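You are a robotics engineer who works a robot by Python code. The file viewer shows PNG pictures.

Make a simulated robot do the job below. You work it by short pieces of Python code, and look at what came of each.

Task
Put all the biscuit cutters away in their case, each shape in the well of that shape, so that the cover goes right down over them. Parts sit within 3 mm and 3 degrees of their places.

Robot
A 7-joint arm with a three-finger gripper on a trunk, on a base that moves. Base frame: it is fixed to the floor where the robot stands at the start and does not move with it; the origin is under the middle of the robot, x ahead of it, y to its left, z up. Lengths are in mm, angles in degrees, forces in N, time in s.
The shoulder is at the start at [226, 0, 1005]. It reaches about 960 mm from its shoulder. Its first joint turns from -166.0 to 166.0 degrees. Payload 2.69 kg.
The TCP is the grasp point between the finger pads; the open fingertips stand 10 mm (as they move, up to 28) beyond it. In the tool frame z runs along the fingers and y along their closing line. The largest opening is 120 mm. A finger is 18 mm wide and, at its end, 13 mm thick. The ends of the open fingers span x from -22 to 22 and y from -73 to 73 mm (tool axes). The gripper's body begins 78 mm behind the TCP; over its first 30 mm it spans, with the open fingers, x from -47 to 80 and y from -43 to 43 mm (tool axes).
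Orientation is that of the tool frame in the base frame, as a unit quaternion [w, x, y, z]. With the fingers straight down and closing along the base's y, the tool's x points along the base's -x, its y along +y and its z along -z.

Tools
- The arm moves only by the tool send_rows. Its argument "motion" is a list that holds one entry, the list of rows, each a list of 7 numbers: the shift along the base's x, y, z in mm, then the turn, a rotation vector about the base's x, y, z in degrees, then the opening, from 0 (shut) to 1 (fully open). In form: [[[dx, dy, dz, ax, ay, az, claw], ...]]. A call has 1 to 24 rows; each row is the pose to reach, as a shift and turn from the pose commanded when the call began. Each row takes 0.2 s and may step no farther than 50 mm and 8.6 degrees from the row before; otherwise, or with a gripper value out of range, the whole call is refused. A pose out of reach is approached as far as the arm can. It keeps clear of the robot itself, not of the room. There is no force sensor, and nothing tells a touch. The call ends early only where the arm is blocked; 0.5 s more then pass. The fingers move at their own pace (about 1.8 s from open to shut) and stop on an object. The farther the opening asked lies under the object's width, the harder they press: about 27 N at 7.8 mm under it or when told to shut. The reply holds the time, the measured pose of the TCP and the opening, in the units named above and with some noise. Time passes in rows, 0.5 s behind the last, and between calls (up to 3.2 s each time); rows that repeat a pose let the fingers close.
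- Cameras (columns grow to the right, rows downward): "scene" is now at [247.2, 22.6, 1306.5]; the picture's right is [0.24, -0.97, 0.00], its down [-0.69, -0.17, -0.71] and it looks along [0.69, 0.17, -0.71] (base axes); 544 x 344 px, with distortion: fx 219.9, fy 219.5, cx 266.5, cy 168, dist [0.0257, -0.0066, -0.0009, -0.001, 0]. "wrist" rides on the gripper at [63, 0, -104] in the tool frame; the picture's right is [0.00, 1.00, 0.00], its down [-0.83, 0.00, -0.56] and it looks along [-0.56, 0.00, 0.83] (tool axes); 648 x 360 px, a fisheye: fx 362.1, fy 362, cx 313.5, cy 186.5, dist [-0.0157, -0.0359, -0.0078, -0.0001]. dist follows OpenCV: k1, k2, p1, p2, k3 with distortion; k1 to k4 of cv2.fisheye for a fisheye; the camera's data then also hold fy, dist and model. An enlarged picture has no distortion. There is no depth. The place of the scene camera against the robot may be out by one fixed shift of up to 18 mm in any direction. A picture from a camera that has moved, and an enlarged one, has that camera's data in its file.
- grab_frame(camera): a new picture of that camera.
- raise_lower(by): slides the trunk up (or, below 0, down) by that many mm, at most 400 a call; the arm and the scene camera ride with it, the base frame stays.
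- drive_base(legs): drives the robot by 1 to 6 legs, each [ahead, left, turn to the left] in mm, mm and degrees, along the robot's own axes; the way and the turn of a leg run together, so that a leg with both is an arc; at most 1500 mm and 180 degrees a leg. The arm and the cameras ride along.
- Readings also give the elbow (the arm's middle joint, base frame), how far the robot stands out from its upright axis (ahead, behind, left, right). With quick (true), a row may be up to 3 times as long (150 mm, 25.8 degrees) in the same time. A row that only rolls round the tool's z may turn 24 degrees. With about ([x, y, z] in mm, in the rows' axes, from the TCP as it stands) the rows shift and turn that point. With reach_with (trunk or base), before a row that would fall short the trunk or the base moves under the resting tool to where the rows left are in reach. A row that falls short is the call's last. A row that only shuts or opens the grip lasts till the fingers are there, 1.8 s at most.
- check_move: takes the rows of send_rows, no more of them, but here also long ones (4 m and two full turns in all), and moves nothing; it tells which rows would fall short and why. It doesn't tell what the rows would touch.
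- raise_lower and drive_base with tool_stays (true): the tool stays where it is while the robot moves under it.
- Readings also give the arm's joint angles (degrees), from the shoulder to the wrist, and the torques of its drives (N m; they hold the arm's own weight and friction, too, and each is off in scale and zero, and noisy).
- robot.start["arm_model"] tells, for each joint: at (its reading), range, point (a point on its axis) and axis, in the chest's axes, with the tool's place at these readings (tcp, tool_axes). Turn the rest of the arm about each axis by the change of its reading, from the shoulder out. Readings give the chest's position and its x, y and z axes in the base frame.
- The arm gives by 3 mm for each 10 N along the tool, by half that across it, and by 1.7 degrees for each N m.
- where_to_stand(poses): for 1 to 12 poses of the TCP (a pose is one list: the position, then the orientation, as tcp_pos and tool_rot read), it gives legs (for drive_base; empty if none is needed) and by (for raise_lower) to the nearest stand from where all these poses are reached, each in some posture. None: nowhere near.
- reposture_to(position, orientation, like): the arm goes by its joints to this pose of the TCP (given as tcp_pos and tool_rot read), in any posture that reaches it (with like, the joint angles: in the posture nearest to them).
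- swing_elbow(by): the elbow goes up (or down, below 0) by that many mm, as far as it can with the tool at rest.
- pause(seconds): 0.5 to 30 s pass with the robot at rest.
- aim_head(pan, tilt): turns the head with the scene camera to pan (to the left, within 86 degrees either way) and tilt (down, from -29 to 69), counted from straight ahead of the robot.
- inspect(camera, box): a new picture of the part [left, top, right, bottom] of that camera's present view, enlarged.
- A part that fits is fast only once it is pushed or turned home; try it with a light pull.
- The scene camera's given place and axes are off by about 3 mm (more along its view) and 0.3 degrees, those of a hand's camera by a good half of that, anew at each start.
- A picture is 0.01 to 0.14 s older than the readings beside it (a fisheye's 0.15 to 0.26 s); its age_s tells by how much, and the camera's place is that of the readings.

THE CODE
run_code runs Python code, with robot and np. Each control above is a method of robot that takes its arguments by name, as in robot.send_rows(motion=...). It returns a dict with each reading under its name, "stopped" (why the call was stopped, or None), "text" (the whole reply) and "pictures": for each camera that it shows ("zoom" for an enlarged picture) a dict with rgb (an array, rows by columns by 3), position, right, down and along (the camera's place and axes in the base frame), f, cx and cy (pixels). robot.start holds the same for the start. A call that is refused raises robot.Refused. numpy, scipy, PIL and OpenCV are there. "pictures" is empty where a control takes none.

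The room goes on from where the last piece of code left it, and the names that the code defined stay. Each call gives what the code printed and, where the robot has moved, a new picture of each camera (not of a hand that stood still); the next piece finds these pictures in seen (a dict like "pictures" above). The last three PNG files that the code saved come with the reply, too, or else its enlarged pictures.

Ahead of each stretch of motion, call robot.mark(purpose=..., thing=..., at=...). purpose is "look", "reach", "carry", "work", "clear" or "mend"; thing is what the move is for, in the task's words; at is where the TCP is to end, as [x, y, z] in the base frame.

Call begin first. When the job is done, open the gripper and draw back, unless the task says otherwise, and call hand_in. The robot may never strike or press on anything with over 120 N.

Request:
begin()

```text
The code runs in /workdir/runs/start0.
time: 0.0
tcp_pos: [436.0, 234.4, 1023.2]
tool_rot: [0.0, 0.0, 1.0, 0.0]
gripper_width: 119.9
joint angles: [-109.5, 99.8, 51.0, 123.2, 57.9, 115.2, 155.5]
joint torques: [2.29, 14.58, -7.77, -5.0, 0.01, 0.21, -0.17]
elbow: [134.4, 339.9, 1087.6]
trunk travel left (down, up): [-582.0, 31.0]
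robot x, y, heading: [-0.1, 1.3, -0.1]
stands out: [485.0, 306.0, 413.0, 306.0]
chest position: [126.1, 0.9, 1005.7]
chest axes: [[1.0, 0.0, 0.0], [0.0, 1.0, 0.0], [0.0, 0.0, 1.0]]
head pan, tilt: [13.9, 45.1]
at 0 s; pictures: scene, wrist
```

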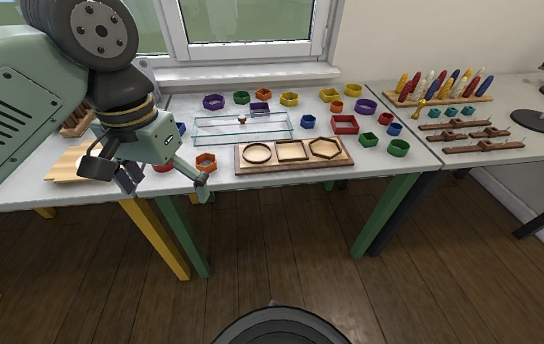

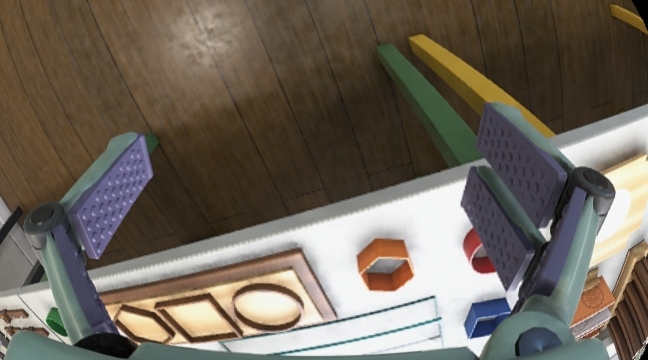

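```python
import json
print(robot.start.keys())
print(robot.start['arm_model'])
print(robot.start['text'])
for k,v in robot.start['pictures'].items():
    print(k,{a:(b if a!='rgb' else b.shape) for a,b in v.items()})
from PIL import Image
def save(p,name,s=1):
    im=Image.fromarray(p['rgb'])
    if s!=1: im=im.resize((int(im.width*s),int(im.height*s)),Image.LANCZOS)
    im.save(name)
r=robot.inspect(camera='scene',box=[140,70,430,200])
z=r['pictures']['zoom']; print({a:(b if a!='rgb' else b.shape) for a,b in z.items()})
save(z,'z0.png')
r=robot.inspect(camera='scene',box=[140,75,290,185]);z1=r['pictures']['zoom'];save(z1,'z1.png')
r=robot.inspect(camera='scene',box=[275,75,425,185]);z2=r['pictures']['zoom'];save(z2,'z2.png')
```

```text
dict_keys(['stopped', 'text', 'time', 'tcp_pos', 'tool_rot', 'gripper_width', 'joint angles', 'joint torques', 'elbow', 'trunk travel left (down, up)', 'robot x, y, heading', 'stands out', 'chest position', 'chest axes', 'head pan, tilt', 'pictures', 'arm_model'])
{'at': [-109.5, 99.75, 51.05, 123.21, 57.89, 115.16, 155.5], 'range': [[-164.0, 164.0], [-66.0, 124.0], [-147.0, 147.0], [2.0, 147.0], [-164.0, 164.0], [-115.0, 115.0], [-172.0, 172.0]], 'point': [[100.0, 0.0, 100.0], [100.0, 0.0, 0.0], [64.5, 100.3, 18.3], [8.7, 340.1, 82.8], [108.7, 327.3, 148.8], [310.2, 235.3, 253.0], [310.3, 235.3, 183.0]], 'axis': [[0.0, 0.0, -1.0], [0.9427, 0.3337, 0.0], [-0.3289, 0.929, 0.1694], [0.5487, 0.334, -0.7664], [0.8232, -0.3756, 0.4257], [0.415, 0.9098, 0.0001], [0.0005, -0.0001, -1.0]], 'slides': [False, False, False, False, False, False, False], 'tcp': [310.3, 235.3, 17.6], 'tool_axes': [[-1.0, 0.0003, -0.0005], [0.0003, 1.0, -0.0001], [0.0005, -0.0001, -1.0]]}
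time: 0.0
tcp_pos: [436.0, 234.4, 1023.2]
tool_rot: [0.0, 0.0, 1.0, 0.0]
gripper_width: 119.9
joint angles: [-109.5, 99.8, 51.0, 123.2, 57.9, 115.2, 155.5]
joint torques: [2.29, 14.58, -7.77, -5.0, 0.01, 0.21, -0.17]
elbow: [134.4, 339.9, 1087.6]
trunk travel left (down, up): [-582.0, 31.0]
robot x, y, heading: [-0.1, 1.3, -0.1]
stands out: [485.0, 306.0, 413.0, 306.0]
chest position: [126.1, 0.9, 1005.7]
chest axes: [[1.0, 0.0, 0.0], [0.0, 1.0, 0.0], [0.0, 0.0, 1.0]]
head pan, tilt: [13.9, 45.1]
scene {'position': array([ 247.2,   22.6, 1306.5]), 'right': array([ 0.2403, -0.9707,  0.    ]), 'down': array([-0.6875, -0.1702, -0.7059]), 'along': array([ 0.6852,  0.1696, -0.7083]), 'f': 219.9, 'cx': 266.5, 'cy': 168.0, 'fy': 219.5, 'dist': array([ 0.0257, -0.0066, -0.0009, -0.001 ,  0.    ]), 'model': 'radial', 'age_s': 0.032, 'rgb': (344, 544, 3)}
wrist {'position': array([ 372.6,  234.6, 1127.4]), 'right': array([-0.0052,  1.    , -0.001 ]), 'down': array([0.8309, 0.0048, 0.5564]), 'along': array([ 0.5564,  0.002 , -0.8309]), 'f': 362.1, 'cx': 313.5, 'cy': 186.5, 'fy': 362.0, 'dist': array([-0.0157, -0.0359, -0.0078, -0.0001]), 'model': 'fisheye', 'age_s': 0.211, 'rgb': (360, 648, 3)}
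{'position': array([ 247.2,   22.6, 1306.5]), 'right': array([ 0.2403, -0.9707,  0.    ]), 'down': array([-0.6875, -0.1702, -0.7059]), 'along': array([ 0.6852,  0.1696, -0.7083]), 'f': 416.6, 'cx': 237.3, 'cy': 234.8, 'age_s': 0.032, 'rgb': (346, 544, 3)}
at 0 s; pictures: z0.png, z1.png, z2.png
```

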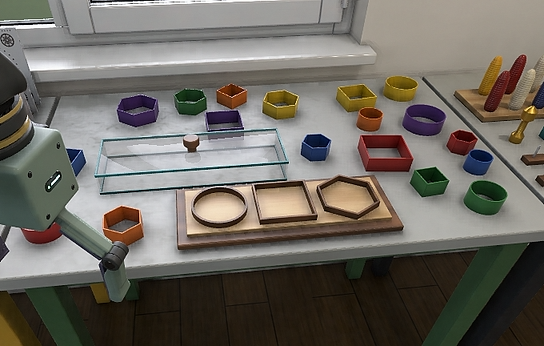

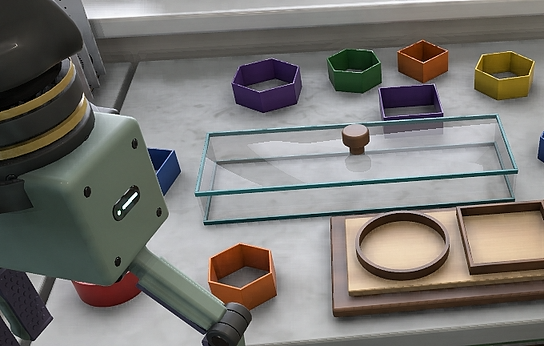

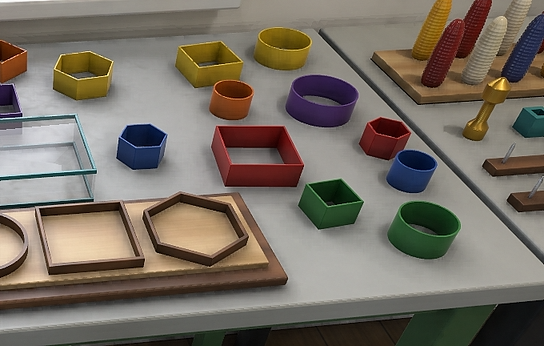

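```python
import time,cv2,pickle
from scipy.spatial.transform import Rotation as Rot
from scipy.optimize import least_squares
def camR(p): return np.array([p['right'],p['down'],p['along']],float)
def proj(p,X):
    X=np.atleast_2d(np.asarray(X,float)); c=(X-p['position'])@camR(p).T
    x=c[:,0]/c[:,2]; y=c[:,1]/c[:,2]; m=p.get('model')
    if m=='radial':
        k1,k2,p1,p2,k3=p['dist']; r2=x*x+y*y; s=1+k1*r2+k2*r2**2+k3*r2**3
        x,y=x*s+2*p1*x*y+p2*(r2+2*x*x), y*s+p1*(r2+2*y*y)+2*p2*x*y
    elif m=='fisheye':
        rr=np.hypot(c[:,0],c[:,1])+1e-12; th=np.arctan2(rr,c[:,2]); k=p['dist']
        td=th*(1+k[0]*th**2+k[1]*th**4+k[2]*th**6+k[3]*th**8); x=c[:,0]/rr*td; y=c[:,1]/rr*td
    return np.stack([p['f']*x+p['cx'],p.get('fy',p['f'])*y+p['cy']],1)
def ray(p,uv):
    uv=np.atleast_2d(np.asarray(uv,float)); m=p.get('model')
    K=np.array([[p['f'],0,p['cx']],[0,p.get('fy',p['f']),p['cy']],[0,0,1]])
    if m=='radial': n=cv2.undistortPoints(uv[:,None],K,np.array(p['dist']))[:,0]
    elif m=='fisheye': n=cv2.fisheye.undistortPoints(uv[:,None],K,np.array(p['dist']))[:,0]
    else: n=(uv-[p['cx'],p['cy']])/p['f']
    d=np.c_[n,np.ones(len(n))]@camR(p); return d/np.linalg.norm(d,axis=1)[:,None]
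def onz(p,uv,z):
    d=ray(p,uv); return p['position']+d*((z-p['position'][2])/d[:,2])[:,None]
def tri(obs):
    A=np.zeros((3,3));b=np.zeros(3)
    for p,uv in obs:
        d=ray(p,uv)[0];M=np.eye(3)-np.outer(d,d);A+=M;b+=M@p['position']
    X=np.linalg.solve(A,b)
    return X,[float(np.linalg.norm(np.cross(ray(p,uv)[0],X-p['position']))) for p,uv in obs]
def zoom(cam,box):
    return robot.inspect(camera=cam,box=[int(round(b)) for b in box])['pictures']['zoom']
def info(p): return {a:(b if a!='rgb' else b.shape) for a,b in p.items()}
a=zoom('scene',[225,125,315,182]); print(info(a)); save(a,'a.png',2)
b=zoom('scene',[275,125,365,182]); print(info(b)); save(b,'b.png',2)
c=zoom('wrist',[200,225,440,360]); print(info(c)); save(c,'c.png',2)
```

```text
{'position': array([ 247.2,   22.6, 1306.5]), 'right': array([ 0.2403, -0.9707,  0.    ]), 'down': array([-0.6875, -0.1702, -0.7059]), 'along': array([ 0.6852,  0.1696, -0.7083]), 'f': 1330.4, 'cx': 250.6, 'cy': 260.4, 'age_s': 0.032, 'rgb': (346, 544, 3)}
{'position': array([ 247.2,   22.6, 1306.5]), 'right': array([ 0.2403, -0.9707,  0.    ]), 'down': array([-0.6875, -0.1702, -0.7059]), 'along': array([ 0.6852,  0.1696, -0.7083]), 'f': 1333.8, 'cx': -51.6, 'cy': 260.5, 'age_s': 0.032, 'rgb': (346, 544, 3)}
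{'position': array([ 372.6,  234.6, 1127.4]), 'right': array([-0.0052,  1.    , -0.001 ]), 'down': array([0.8309, 0.0048, 0.5564]), 'along': array([ 0.5564,  0.002 , -0.8309]), 'f': 853.2, 'cx': 304.4, 'cy': 42.7, 'age_s': 0.211, 'rgb': (648, 648, 3)}
at 0 s; pictures: a.png, b.png, c.png
```

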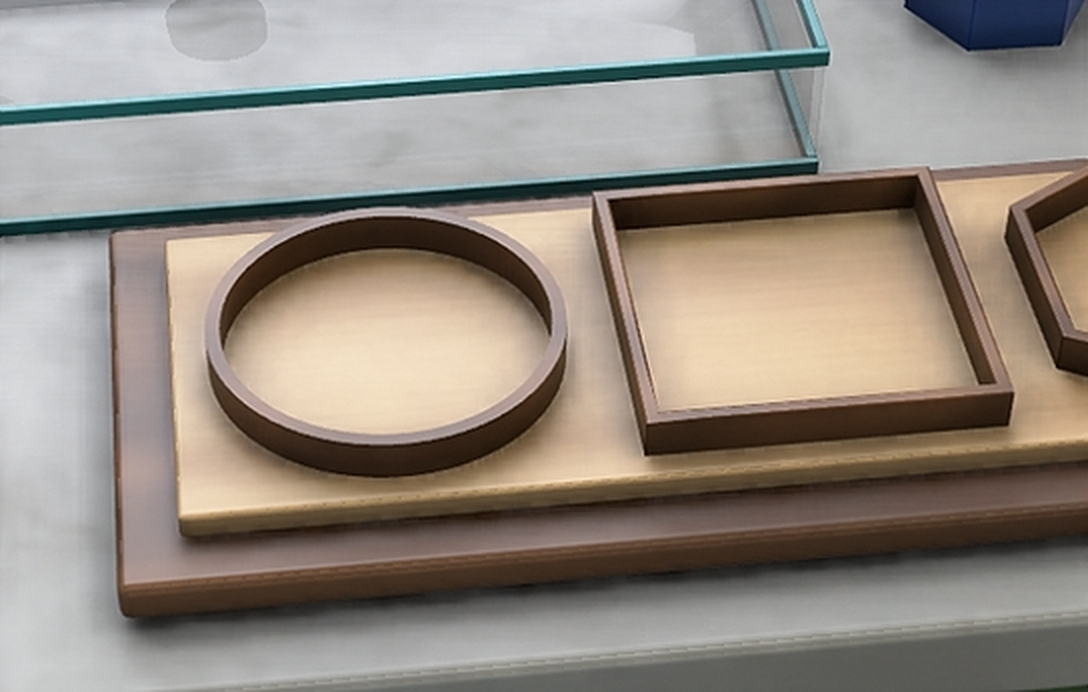

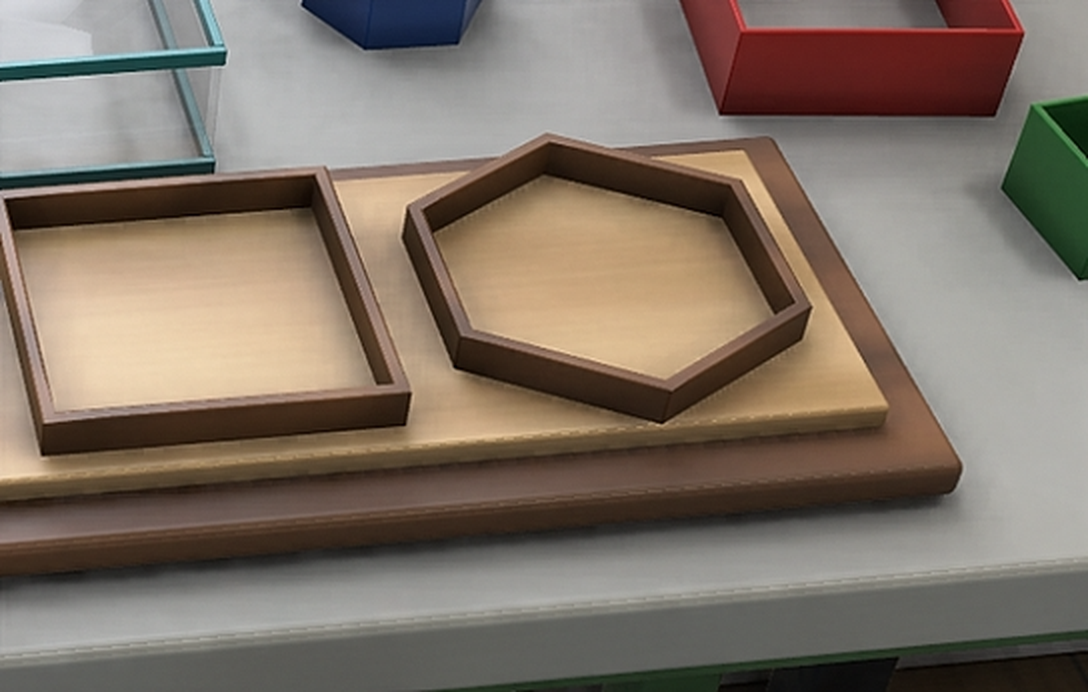

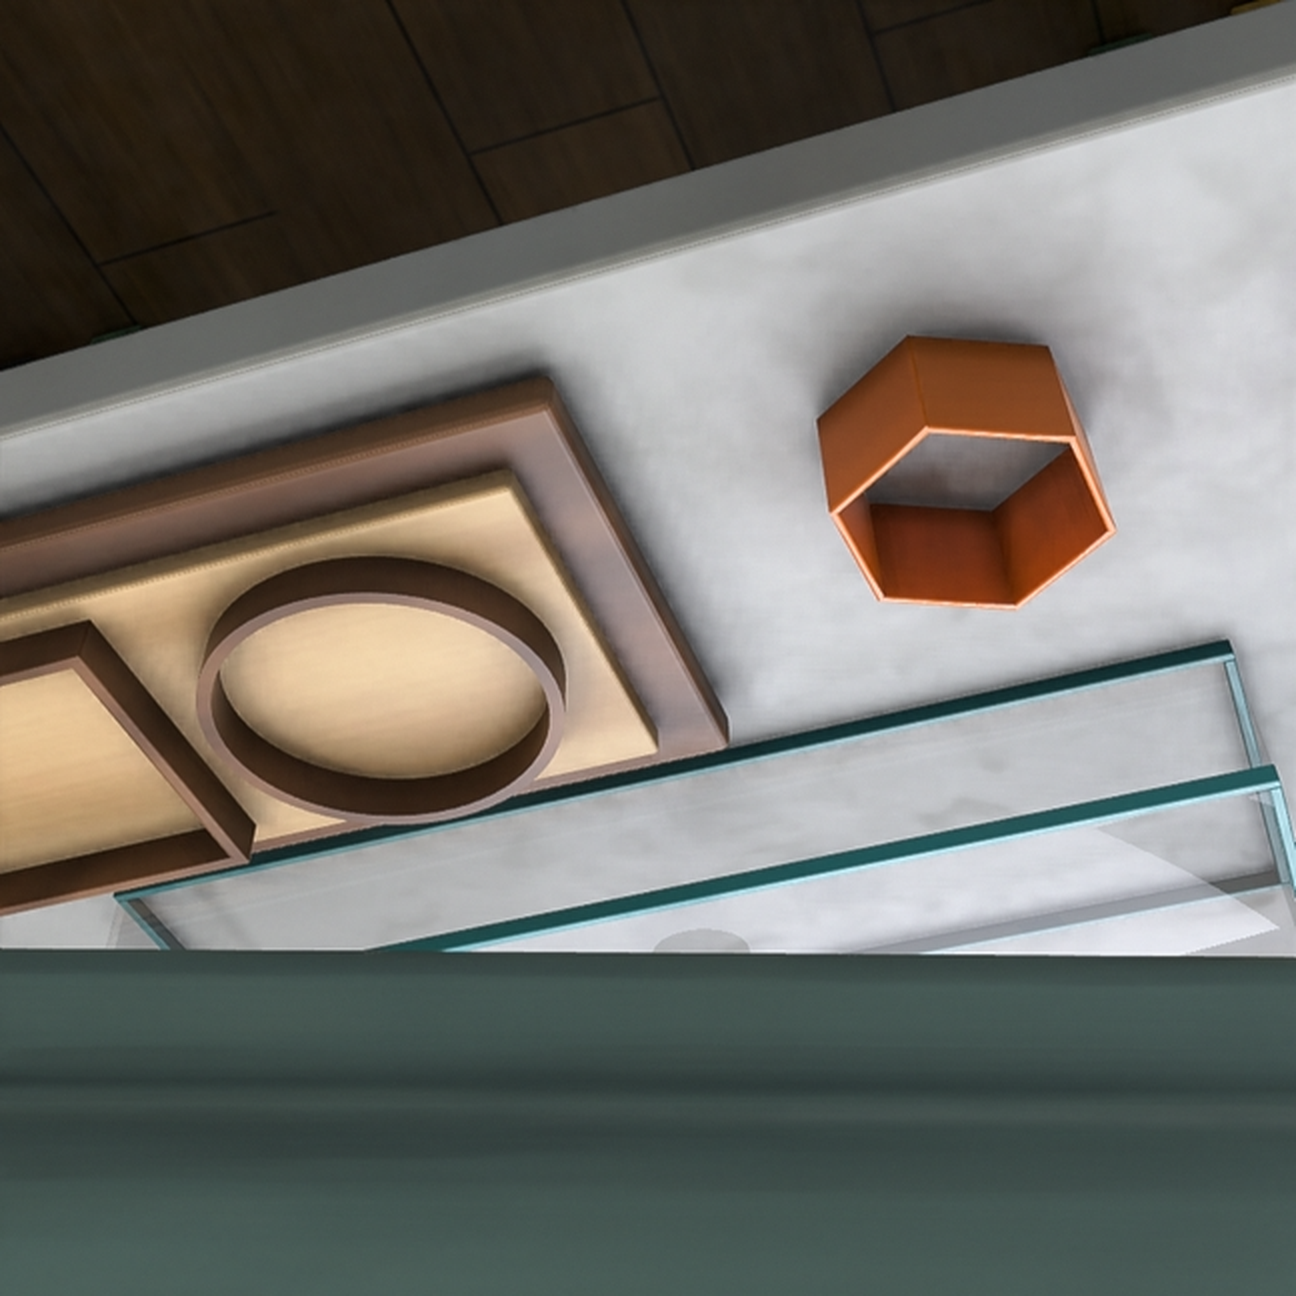

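```python
def h(u,v,s=2): return ((u+.5)/s-.5,(v+.5)/s-.5)
for nm,ua,uc in [('sq nl',(646,423),(80,655)),('board nl',(180,517),(513,487)),('board fl',(166,240),(657,752)),('sq fl',(593,193),(248,862)),('sq nl bot',(645,454),(90,621)),('base nl bot',(124,616),(549,376))]:
    print(nm,tri([(a,h(*ua)),(c,h(*uc))]))
S0={}
for i,x0 in enumerate([140,200,260,320,360]):
    for j,y0 in enumerate([75,105,135]):
        S0[(x0,y0)]=zoom('scene',[x0,y0,x0+90,y0+57])
def mosaic(ps,z,xr,yr,s=1.5):
    # top-down view on plane z
    xs=np.arange(xr[1],xr[0],-1/s); ys=np.arange(yr[1],yr[0],-1/s)
    X=np.stack(np.meshgrid(xs,ys,indexing='ij'),-1).reshape(-1,2); X=np.c_[X,np.full(len(X),z)]
    acc=np.zeros((len(xs),len(ys),3));w=np.zeros((len(xs),len(ys),1))
    for p in ps:
        uv=proj(p,X).reshape(len(xs),len(ys),2).astype(np.float32); H,W=p['rgb'].shape[:2]
        im=cv2.remap(p['rgb'],uv[...,0],uv[...,1],cv2.INTER_LINEAR)
        ww=np.clip(np.minimum(np.minimum(uv[...,0],W-1-uv[...,0]),np.minimum(uv[...,1],H-1-uv[...,1])),0,None)[...,None]
        acc+=im*ww;w+=ww
    return (acc/np.maximum(w,1e-6)).astype(np.uint8)
save(S0[(140,135)],'a.png',2);save(S0[(320,105)],'b.png',2);save(S0[(200,75)],'c.png',2)
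```

```text
sq nl (array([727.50247893, 104.38388522, 853.47486043]), [0.15537934873309417, 0.15537934873309944])
board nl (array([682.0230472 , 212.60430945, 839.01890082]), [0.24741783465919445, 0.24741783465923545])
board fl (array([778.75925383, 249.1714356 , 843.94809657]), [0.33119742949122377, 0.33119742949127273])
sq fl (array([812.52109149, 136.89828961, 855.51655088]), [0.2039560178249607, 0.20395601782480313])
sq nl bot (array([727.4209369 , 104.22332257, 843.04760219]), [0.04946020046185774, 0.049460200461970055])
base nl bot (array([660.19248094, 221.14492484, 823.55495567]), [0.2885717252875906, 0.2885717252875402])
at 0 s; pictures: a.png, b.png, c.png
```

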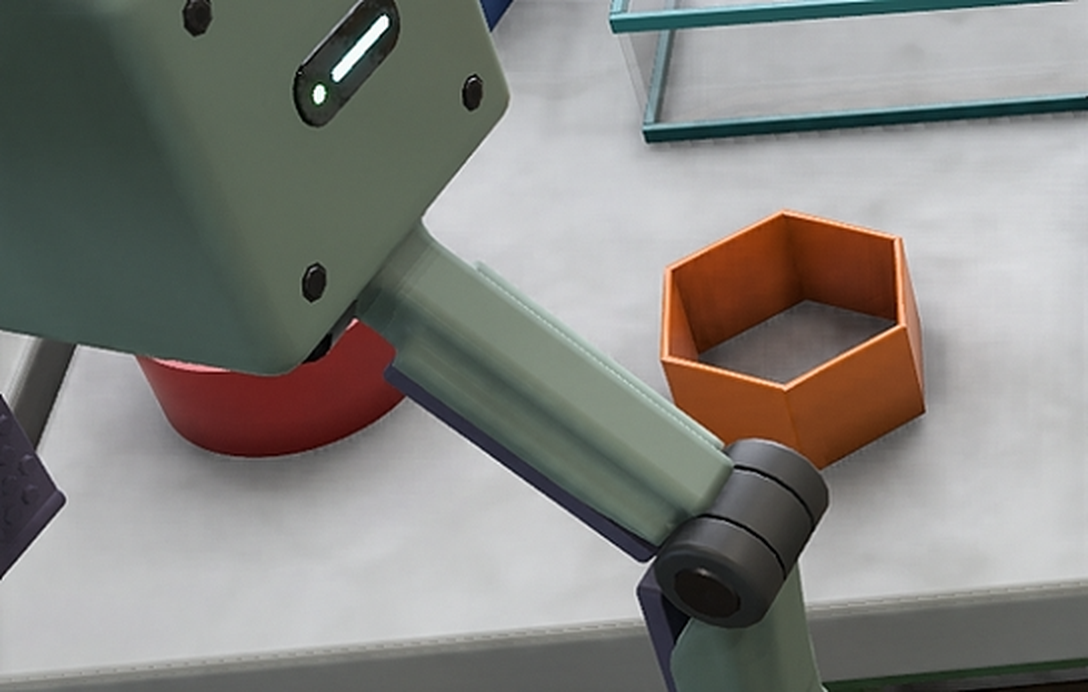

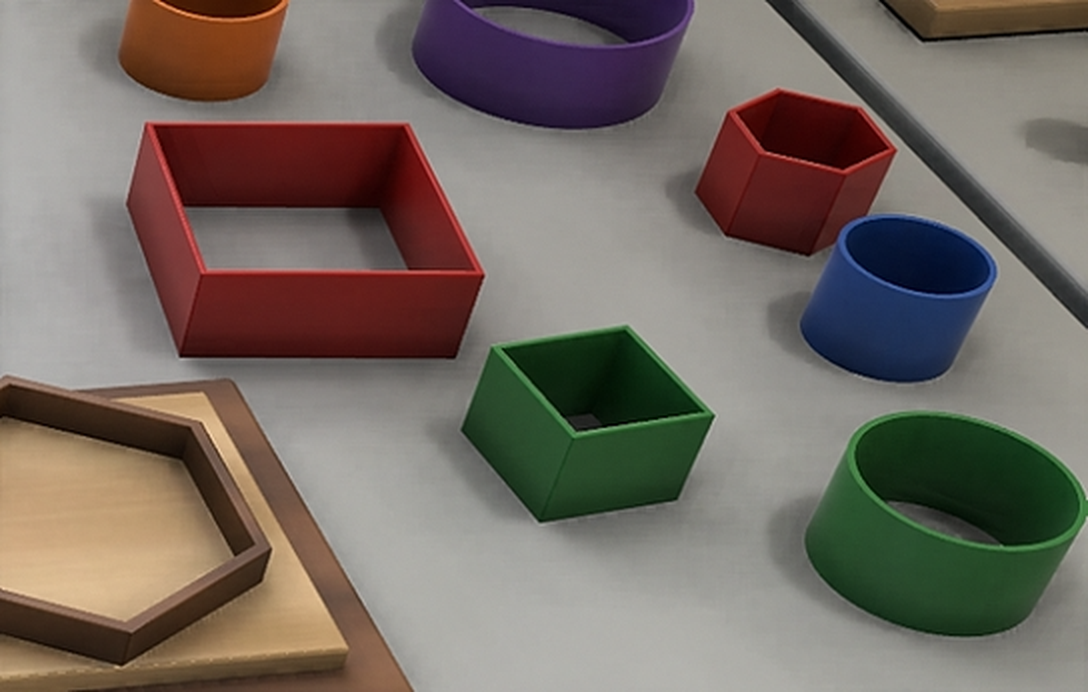

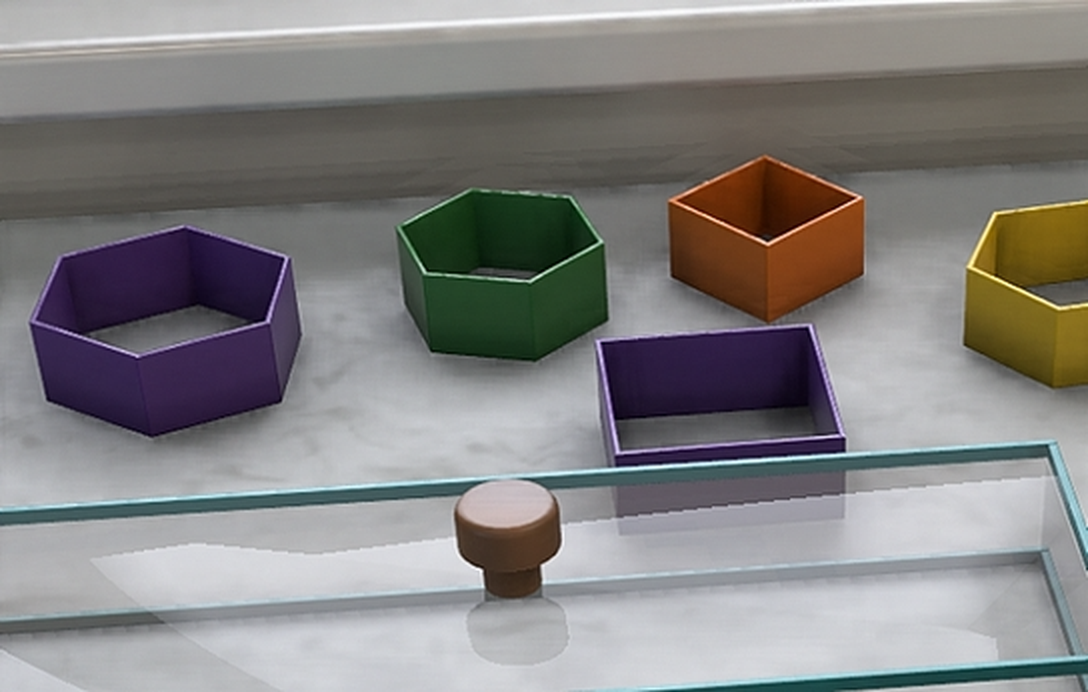

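```python
from PIL import ImageDraw
def topdown(ps,z,xr,yr,s,name,step=50):
    m=mosaic(ps,z,xr,yr,s); im=Image.fromarray(m); d=ImageDraw.Draw(im)
    for x in range(int(np.ceil(xr[0]/step)*step),int(xr[1]),step):
        v=(xr[1]-x)*s; d.line([(0,v),(12,v)],fill=(255,255,0)); d.text((14,v-5),str(x),fill=(255,255,0))
        for y in range(int(np.ceil(yr[0]/step)*step),int(yr[1]),step):
            u=(yr[1]-y)*s; d.line([(u-2,v),(u+2,v)],fill=(0,255,255)); d.line([(u,v-2),(u,v+2)],fill=(0,255,255))
    for y in range(int(np.ceil(yr[0]/step)*step),int(yr[1]),step):
        u=(yr[1]-y)*s; d.line([(u,0),(u,12)],fill=(255,255,0)); d.text((u+2,12),str(y),fill=(255,255,0))
    im.save(name)
topdown(list(S0.values()),852,(560,1300),(-400,650),1.4,'a.png')
```

```text
at 0 s; pictures: a.png
```

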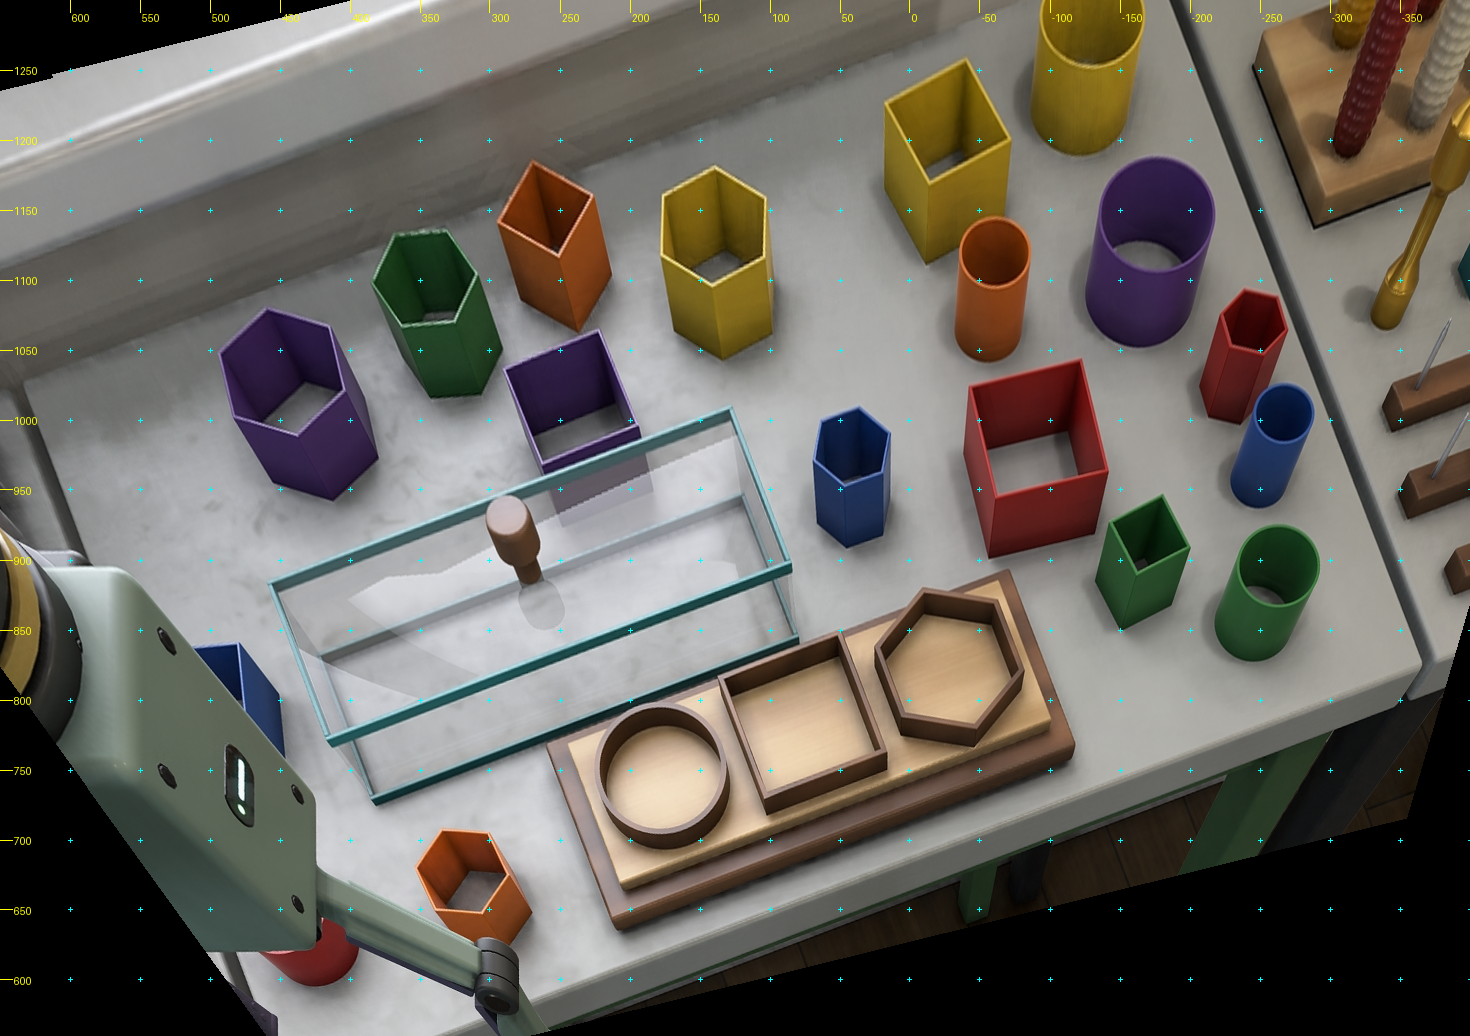

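```python
lib=r'''
import numpy as np, cv2
from scipy.ndimage import map_coordinates, gaussian_filter
NS={'o':0,'s':4,'h':6}
def outline(shape,x,y,yaw,w,t):
    """points on outline of across-flats width w; t in [0,1); yaw = direction of a face normal. returns pts, outward normals, tangents"""
    n=NS[shape]; a=np.radians(yaw)
    if n==0:
        th=a+2*np.pi*t; N=np.c_[np.cos(th),np.sin(th)]; T=np.c_[-N[:,1],N[:,0]]
        return N*w/2+[x,y],N,T
    k=np.floor(t*n); s=(t*n-k-0.5)*2; th=a+2*np.pi*k/n
    N=np.c_[np.cos(th),np.sin(th)]; T=np.c_[-N[:,1],N[:,0]]
    return N*w/2+T*(s*w/2*np.tan(np.pi/n))[:,None]+[x,y],N,T
def width_of(shape,x,y,yaw,P):
    d=P[:,:2]-[x,y]; n=NS[shape]
    if n==0: return 2*np.hypot(d[:,0],d[:,1])
    th=np.radians(yaw)+2*np.pi*np.arange(n)/n
    return 2*(d@np.array([np.cos(th),np.sin(th)])).max(1)
def tsamp(shape,m=96,margin=0.1):
    n=NS[shape]
    if n==0: return (np.arange(m)+.5)/m
    s=np.linspace(margin,1-margin,m//n)
    return ((np.arange(n)[:,None]+s[None])/n).ravel()
'''
exec(lib)
def chroma(p):
    if '_ch' not in p:
        f=p['rgb'].astype(np.float32); p['_f']=f
        p['_ch']=(f.max(2)-f.min(2))/(f.max(2)+8)
    return p['_ch']
def samp(img,uv):
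    if img.ndim==2: return map_coordinates(img,[uv[...,1],uv[...,0]],order=1,mode='nearest')
    return np.stack([map_coordinates(img[...,k],[uv[...,1],uv[...,0]],order=1,mode='nearest') for k in range(img.shape[2])],-1)
def ring_pts(o,which,t):
    w=o['w'] if which[0]=='o' else o['w']-2*o['t']
    P,N,T=outline(o['shape'],o['x'],o['y'],o['yaw'],w,t)
    z=o['z0']+(o['h'] if which[1]=='t' else 0)
    return np.c_[P,np.full(len(P),z)],np.c_[N,np.zeros(len(P))],np.c_[T,np.zeros(len(P))]
def draw_ring(d,p,o,s,col=(0,255,0),parts=('ot','it','ob')):
    t=np.linspace(0,0.99999,241)
    for wh in parts:
        X,_,_=ring_pts(o,wh,t); uv=(proj(p,X)+.5)*s-.5
        for q in uv[::2]: d.point(tuple(q),fill=col)
def show(p,objs,name=None,s=2,parts=('ot','it','ob')):
    im=Image.fromarray(p['rgb']).resize((int(p['rgb'].shape[1]*s),int(p['rgb'].shape[0]*s)),Image.LANCZOS); d=ImageDraw.Draw(im)
    for o in objs: draw_ring(d,p,o,s,(0,255,255),parts)
    if name: im.save(name)
    return im
def sil_samples(p,o,m=96):
    """silhouette edges (cutter against table): list of (which,t, sign) ; image normal points from the cutter to the table"""
    out=[]; t=tsamp(o['shape'],m); C=p['position']
    for wh in ('ot','ob','it','ib'):
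        X,N,T=ring_pts(o,wh,t); v=C-X; f=(v[:,:2]*N[:,:2]).sum(1)/np.linalg.norm(v,axis=1)
        if wh=='ot': ok=f<-0.08
        elif wh=='ob': ok=f>0.08
        elif wh=='it':
            Q=X-v*(o['h']/v[:,2])[:,None]; ok=(f>0.08)&(width_of(o['shape'],o['x'],o['y'],o['yaw'],Q)<o['w']-2*o['t']-8)
        else:
            Q=X+v*(o['h']/v[:,2])[:,None]; ok=(f<-0.08)&(width_of(o['shape'],o['x'],o['y'],o['yaw'],Q)<o['w']-2*o['t']-8)
        out.append((wh,t[ok]))
    return out
def find_edges(p,o,rng,m=96):
    ch=chroma(p); H,W=ch.shape; E=[]
    for wh,t in sil_samples(p,o,m):
        if len(t)==0: continue
        X,N,T=ring_pts(o,wh,t); uv=proj(p,X); tt=proj(p,X+T*0.1)-uv; tt/=np.linalg.norm(tt,axis=1)[:,None]
        n=np.c_[tt[:,1],-tt[:,0]]; sg=np.sign(((proj(p,X+N*0.1)-uv)*n).sum(1))*(1 if wh[0]=='o' else -1); n*=sg[:,None]
        s=np.arange(-rng-3,rng+3.01,0.25); G=uv[:,None]+n[:,None]*s[None,:,None]
        prof=sum(samp(ch,G+tt[:,None]*k) for k in(-1,0,1))/3
        from scipy.ndimage import gaussian_filter1d
        g=-gaussian_filter1d(prof,4,axis=1,order=1)*4
        g[:,:12]=0;g[:,-12:]=0
        i=g.argmax(1); ar=np.arange(len(i))
        # refine on colour gradient
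        col=sum(samp(p['_f'],G+tt[:,None]*k) for k in(-1,0,1))/3
        gc=np.linalg.norm(gaussian_filter1d(col,2.5,axis=1,order=1),axis=2)
        gc=gc*(np.abs(np.arange(len(s))[None]-i[:,None])<=6); j=gc.argmax(1)
        e=uv+n*s[j][:,None]
        ok=(g[ar,i]>0.04)&(e[:,0]>2)&(e[:,0]<W-3)&(e[:,1]>2)&(e[:,1]<H-3)
        E.append((wh,t[ok],e[ok],n[ok]))
    return E
def edge_res(p,o,E):
    r=[((proj(p,ring_pts(o,wh,t)[0])-e)*n).sum(1) for wh,t,e,n in E if len(t)]
    return np.concatenate(r) if r else np.zeros(0)
def fit_ring(ps,o,keys,rngs=(20,10,5,3,2)):
    o=dict(o); keys=[k for k in keys if not(k=='yaw' and o['shape']=='o')]
    for rng in rngs:
        Es=[find_edges(p,o,rng) for p in ps]; x0=np.array([o[k] for k in keys],float)
        def f(x):
            q=dict(o,**dict(zip(keys,x))); return np.concatenate([edge_res(p,q,E) for p,E in zip(ps,Es)]+[(x-x0)*0.05])
        sol=least_squares(f,x0,loss='soft_l1',f_scale=max(0.4,rng/8)); o.update(dict(zip(keys,map(float,sol.x))))
    r=sol.fun[:-len(keys)]; o['_rms']=float(np.median(np.abs(r))); o['_n']=len(r)
    return o
def fmt(o): return ' '.join(f'{k}={v:.2f}' if isinstance(v,float) else f'{k}={v}' for k,v in o.items())
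cam0=robot.start['pictures']['scene']
init={'hP':('h',1035,446,80,42),'hG':('h',1102,346,64,0),'hY':('h',1140,139,72,30),'hB':('h',982,41,49,30),'hR':('h',1072,-246,41,-10),'hO':('h',678,318,56,0),
'sO':('s',1151,259,49,-28),'sP':('s',1014,240,72,21),'sY':('s',1214,-27,64,28),'sR':('s',994,-91,82,13),'sG':('s',918,-171,41,30),
'oY':('o',1292,-131,74,0),'oO':('o',1120,-61,50,0),'oP':('o',1147,-176,82,0),'oB':('o',1005,-267,42,0),'oG':('o',895,-263,58,0)}
C={};Z0={}
for k,(sh,x,y,w,yaw) in init.items():
    uv=proj(cam0,[x,y,852])[0]; X=onz(cam0,uv,857)[0]
    o=dict(shape=sh,x=float(X[0]),y=float(X[1]),yaw=float(yaw),w=float(w),t=1.8,z0=822.,h=35.)
    u,v=proj(cam0,[X[0],X[1],840])[0]; Z0[k]=zoom('scene',[u-45,v-28,u+45,v+29])
    C[k]=fit_ring([Z0[k]],o,['x','y','yaw','w','h'],(12,8,5,3,2)); C[k]=fit_ring([Z0[k]],C[k],['x','y','yaw','w','h','t'],(2,2)); print(k,fmt(C[k]))
def sheet(items,name,cols=4,size=340):
    rows=(len(items)+cols-1)//cols; S=Image.new('RGB',(cols*size,rows*size))
    for i,(k,p,o) in enumerate(items):
        im=show(p,[o],s=2); t=np.linspace(0,.999,48); uv=np.r_[proj(p,ring_pts(o,'ot',t)[0]),proj(p,ring_pts(o,'ob',t)[0])]*2
        c=(uv.max(0)+uv.min(0))/2; r=max(size/2,(uv.max(0)-uv.min(0)).max()/2+10)
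        im=im.crop((int(c[0]-r),int(c[1]-r),int(c[0]+r),int(c[1]+r))).resize((size,size)); ImageDraw.Draw(im).text((3,3),k,fill=(255,255,0)); S.paste(im,((i%cols)*size,(i//cols)*size))
    S.save(name)
sheet([(k,Z0[k],C[k]) for k in C],'a.png')
```

```text
hP shape=h x=1033.99 y=448.19 yaw=43.13 w=81.35 t=0.62 z0=822.00 h=29.92 _rms=0.25 _n=144
hG shape=h x=1099.85 y=347.03 yaw=4.42 w=65.52 t=0.47 z0=822.00 h=29.91 _rms=0.21 _n=109
hY shape=h x=1137.54 y=139.98 yaw=28.38 w=73.27 t=0.90 z0=822.00 h=29.97 _rms=0.23 _n=129
hB shape=h x=978.84 y=42.20 yaw=20.97 w=47.07 t=1.80 z0=822.00 h=32.13 _rms=0.24 _n=96
hR shape=h x=1070.27 y=-245.61 yaw=-13.92 w=43.64 t=1.80 z0=822.00 h=29.73 _rms=0.06 _n=89
hO shape=h x=677.94 y=320.60 yaw=-4.78 w=59.96 t=2.42 z0=822.00 h=28.24 _rms=0.16 _n=131
sO shape=s x=1149.46 y=260.00 yaw=-29.60 w=49.18 t=1.80 z0=822.00 h=30.28 _rms=0.00 _n=96
sP shape=s x=1015.17 y=242.26 yaw=22.11 w=71.76 t=-1.20 z0=822.00 h=30.96 _rms=0.01 _n=94
sY shape=s x=1213.22 y=-26.26 yaw=28.91 w=66.52 t=3.08 z0=822.00 h=29.16 _rms=0.06 _n=102
sR shape=s x=994.37 y=-91.90 yaw=13.46 w=83.75 t=2.35 z0=822.00 h=29.20 _rms=0.06 _n=151
sG shape=s x=907.64 y=-167.60 yaw=28.05 w=27.84 t=1.80 z0=822.00 h=43.02 _rms=0.09 _n=96
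oY shape=o x=1288.48 y=-130.17 yaw=0.00 w=75.00 t=3.83 z0=822.00 h=29.24 _rms=0.15 _n=104
oO shape=o x=1119.07 y=-60.83 yaw=0.00 w=50.77 t=1.80 z0=822.00 h=29.38 _rms=0.22 _n=92
oP shape=o x=1146.44 y=-176.05 yaw=0.00 w=83.26 t=1.61 z0=822.00 h=29.80 _rms=0.25 _n=131
oB shape=o x=1004.15 y=-266.91 yaw=0.00 w=42.89 t=1.80 z0=822.00 h=30.14 _rms=0.26 _n=91
oG shape=o x=895.97 y=-262.81 yaw=0.00 w=59.65 t=2.32 z0=822.00 h=29.87 _rms=0.21 _n=118
at 0 s; pictures: a.png
```

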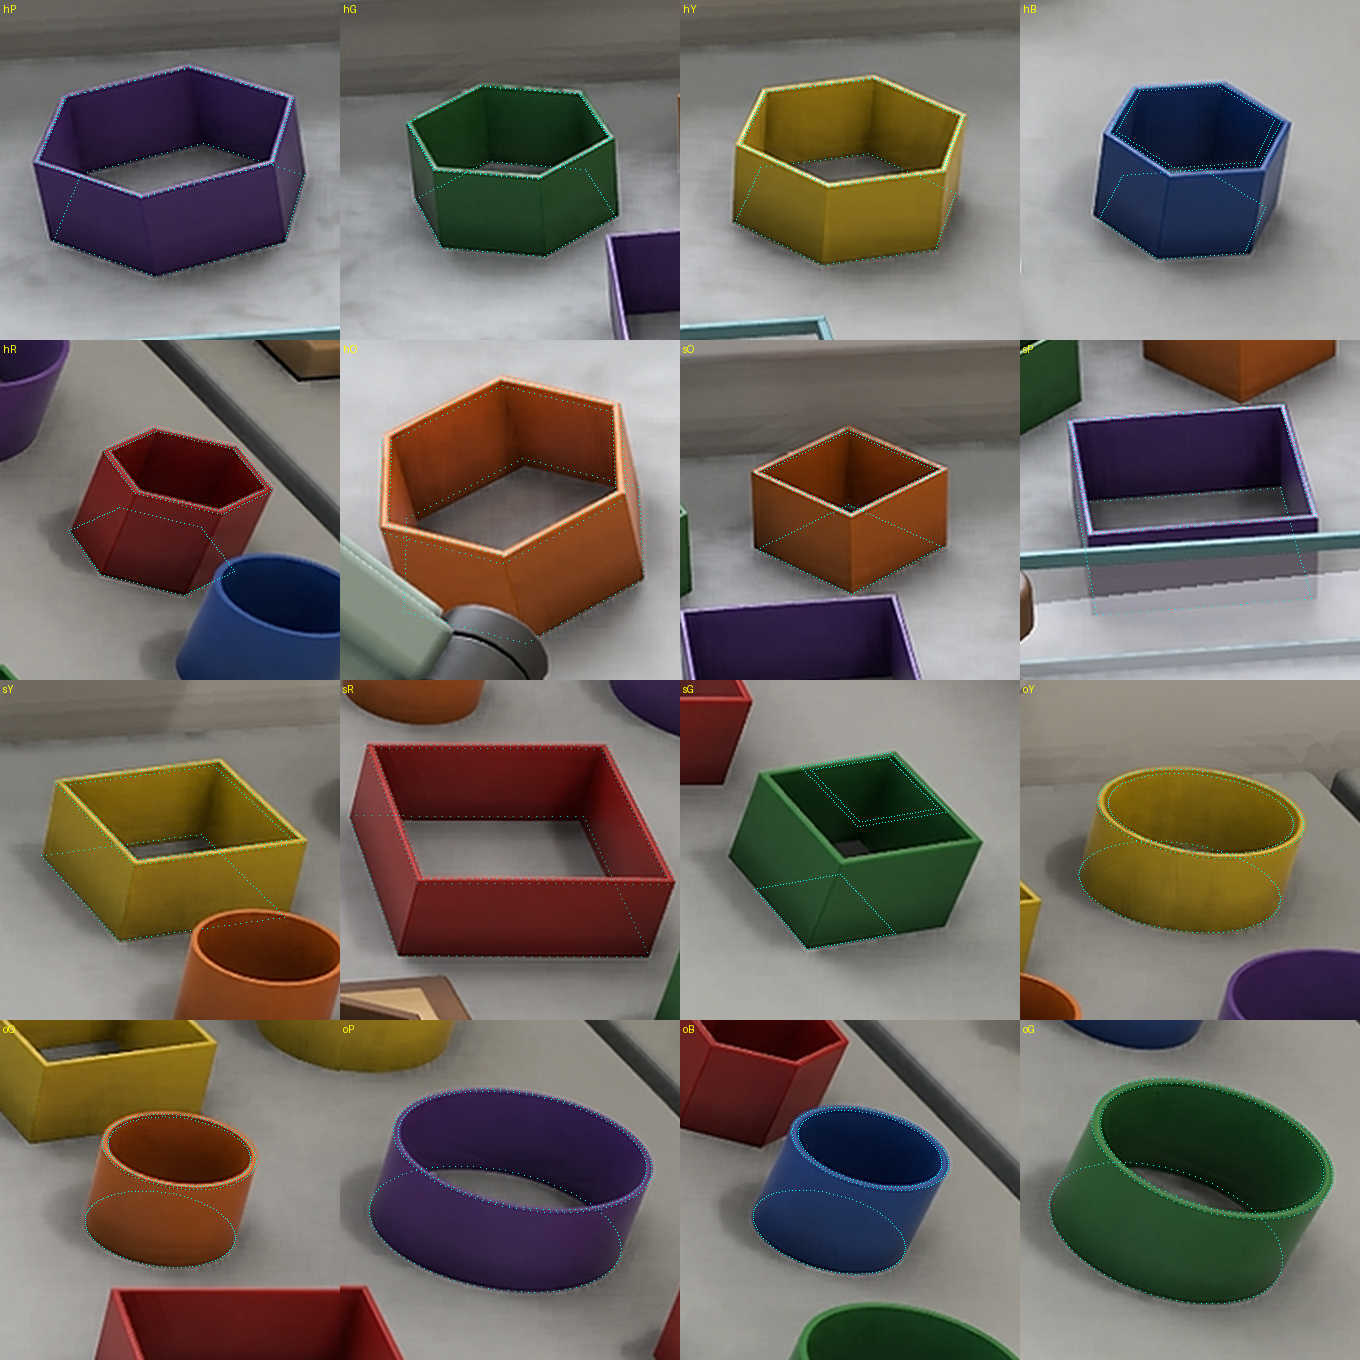

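```python
for k,(sh,x,y,w,yaw) in init.items():
    o=dict(shape=sh,x=float(x),y=float(y),yaw=C[k]['yaw'],w=float(w),t=1.7,z0=822.,h=30.)
    C[k]=fit_ring([Z0[k]],o,['x','y','yaw','w'],(8,5,3,2)); print(k,fmt(C[k]))
W0=robot.start['pictures']['wrist']
W0z={'l':zoom('wrist',[20,110,220,340]),'r':zoom('wrist',[430,90,640,340]),'hO':zoom('wrist',[330,210,440,320])}
save(W0z['l'],'a.png',1.5);save(W0z['r'],'b.png',1.5);save(zoom('scene',[60,100,240,220]),'c.png',2)
```

```text
hP shape=h x=1033.83 y=448.10 yaw=42.93 w=81.58 t=1.70 z0=822.00 h=30.00 _rms=0.29 _n=141
hG shape=h x=1099.65 y=346.96 yaw=4.03 w=65.50 t=1.70 z0=822.00 h=30.00 _rms=0.28 _n=109
hY shape=h x=1137.59 y=139.96 yaw=28.26 w=73.29 t=1.70 z0=822.00 h=30.00 _rms=0.25 _n=126
hB shape=h x=980.37 y=41.48 yaw=19.35 w=49.89 t=1.70 z0=822.00 h=30.00 _rms=0.31 _n=96
hR shape=h x=1070.05 y=-245.49 yaw=-13.82 w=43.26 t=1.70 z0=822.00 h=30.00 _rms=0.12 _n=90
hO shape=h x=676.95 y=319.96 yaw=-5.58 w=59.31 t=1.70 z0=822.00 h=30.00 _rms=0.56 _n=133
sO shape=s x=1149.77 y=260.09 yaw=-29.58 w=49.60 t=1.70 z0=822.00 h=30.00 _rms=0.00 _n=96
sP shape=s x=1015.06 y=243.88 yaw=22.08 w=75.37 t=1.70 z0=822.00 h=30.00 _rms=0.25 _n=94
sY shape=s x=1212.16 y=-26.28 yaw=28.83 w=65.40 t=1.70 z0=822.00 h=30.00 _rms=0.19 _n=103
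sR shape=s x=993.73 y=-91.78 yaw=13.51 w=83.12 t=1.70 z0=822.00 h=30.00 _rms=0.24 _n=151
sG shape=s x=917.52 y=-170.60 yaw=27.19 w=42.38 t=1.70 z0=822.00 h=30.00 _rms=0.24 _n=98
oY shape=o x=1287.42 y=-130.04 yaw=0.00 w=73.83 t=1.70 z0=822.00 h=30.00 _rms=0.25 _n=90
oO shape=o x=1118.46 y=-60.81 yaw=0.00 w=49.87 t=1.70 z0=822.00 h=30.00 _rms=0.23 _n=92
oP shape=o x=1146.30 y=-176.04 yaw=0.00 w=83.16 t=1.70 z0=822.00 h=30.00 _rms=0.25 _n=130
oB shape=o x=1004.25 y=-266.92 yaw=0.00 w=43.05 t=1.70 z0=822.00 h=30.00 _rms=0.26 _n=91
oG shape=o x=895.82 y=-262.76 yaw=0.00 w=59.40 t=1.70 z0=822.00 h=30.00 _rms=0.26 _n=120
at 0 s; pictures: a.png, b.png, c.png
```

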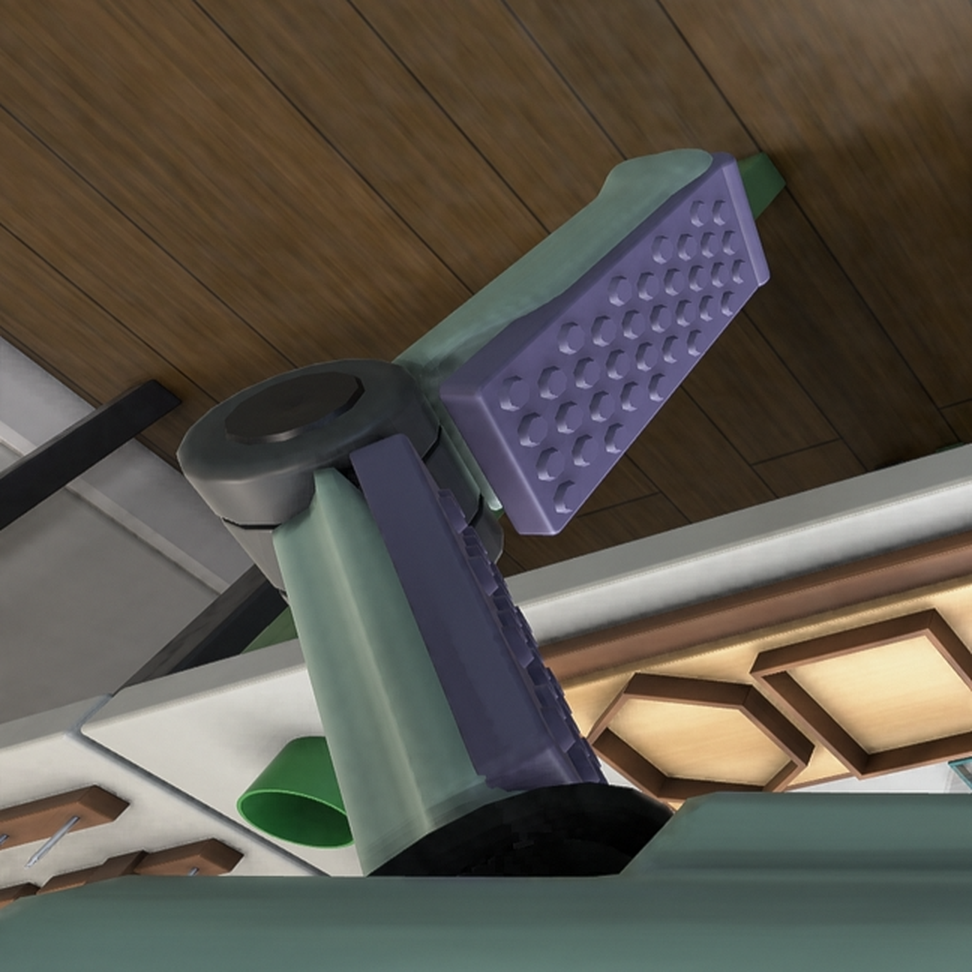

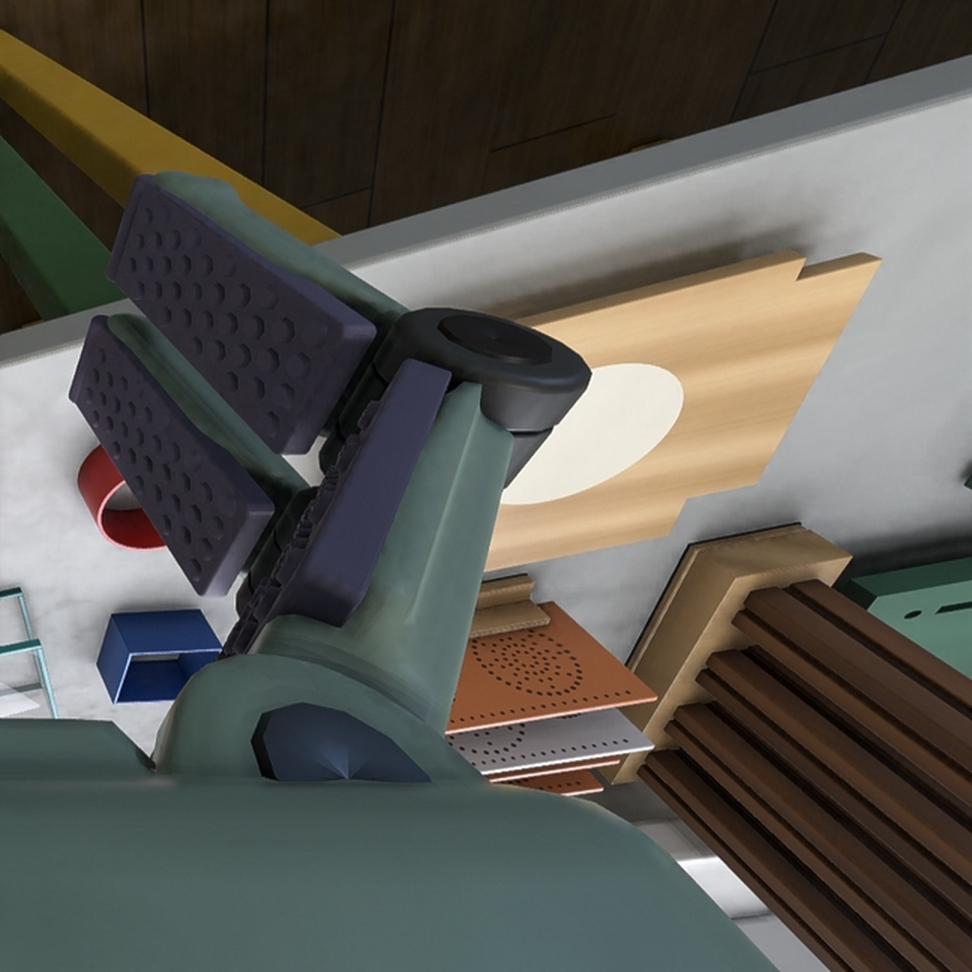

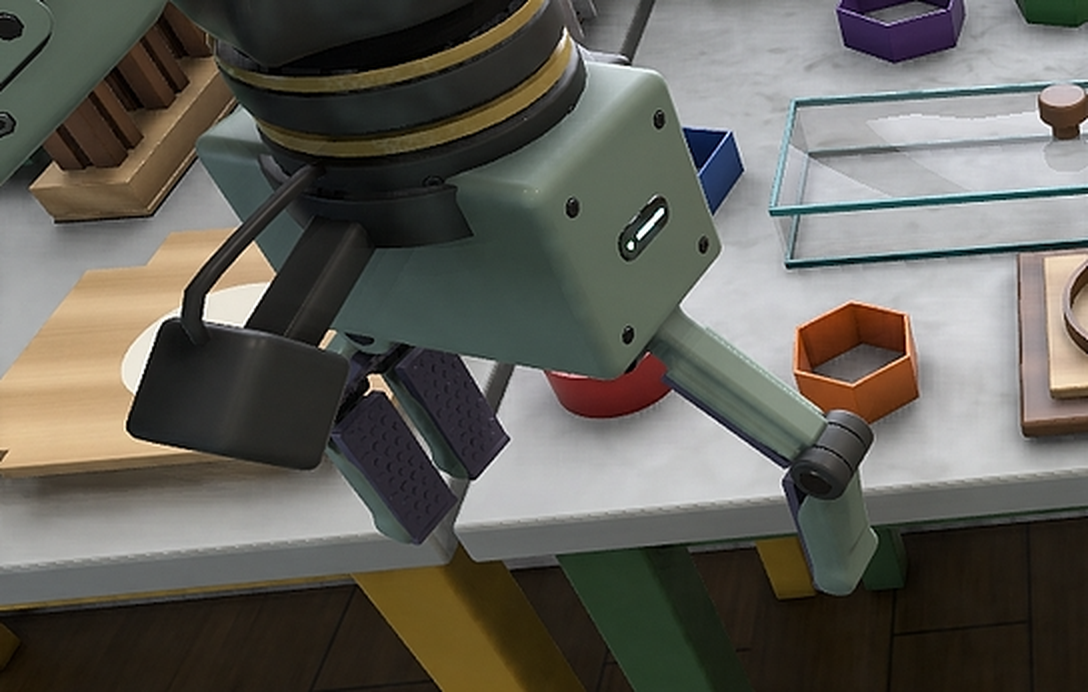

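```python
p=W0z['r']
X=onz(p,h(130,515,1.5),852)[0];print(X)
C['oR']=fit_ring([p],dict(shape='o',x=640.,y=432.,yaw=0.,w=66.,t=1.7,z0=822.,h=30.),['x','y'],(15,10,5,3,2));print(fmt(C['oR']))
print(onz(p,[h(130,651,1.5),h(115,702,1.5),h(220,650,1.5),h(172,702,1.5)],852),onz(p,[h(113,613,1.5),h(203,610,1.5),h(97,662,1.5)],822))
o=fit_ring([W0z['hO']],C['hO'],['x','y','yaw','w','h'],(30,20,10,5,3));print(fmt(o))
o=fit_ring([W0z['hO']],dict(o,h=30.),['x','y','yaw','w','z0'],(30,20,10,5,3));print(fmt(o))
o=fit_ring([W0z['hO']],dict(o,h=30.),['x','y','yaw','w','z0','t'],(5,3));print(fmt(o))
show(W0z['hO'],[o],'a.png',1.5)
zl=zoom('scene',[130,160,460,344]);save(zl,'b.png',2.5);print(info(zl))
```

```text
[660.19469121 437.6187376  852.        ]
shape=o x=653.73 y=452.15 yaw=0.00 w=66.00 t=1.70 z0=822.00 h=30.00 _rms=0.52 _n=55
[[784.81034008 474.24303701 852.        ]
 [843.89175059 481.16313924 852.        ]
 [783.34176529 532.19307247 852.        ]
 [843.61780573 520.76489902 852.        ]] [[786.45202528 475.96675857 822.        ]
 [782.8025609  536.46223822 822.        ]
 [843.23876428 480.19857175 822.        ]]
shape=h x=679.39 y=320.93 yaw=-4.80 w=59.43 t=1.70 z0=822.00 h=28.80 _rms=0.27 _n=135
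shape=h x=691.46 y=324.33 yaw=-4.79 w=61.71 t=1.70 z0=809.95 h=30.00 _rms=0.29 _n=135
shape=h x=696.86 y=325.88 yaw=-4.81 w=63.20 t=2.21 z0=804.83 h=30.00 _rms=0.26 _n=135
{'position': array([ 247.2,   22.6, 1306.5]), 'right': array([ 0.2403, -0.9707,  0.    ]), 'down': array([-0.6875, -0.1702, -0.7059]), 'along': array([ 0.6852,  0.1696, -0.7083]), 'f': 366.9, 'cx': 225.3, 'cy': 53.8, 'age_s': 0.032, 'rgb': (346, 544, 3)}
at 0 s; pictures: a.png, b.png
```

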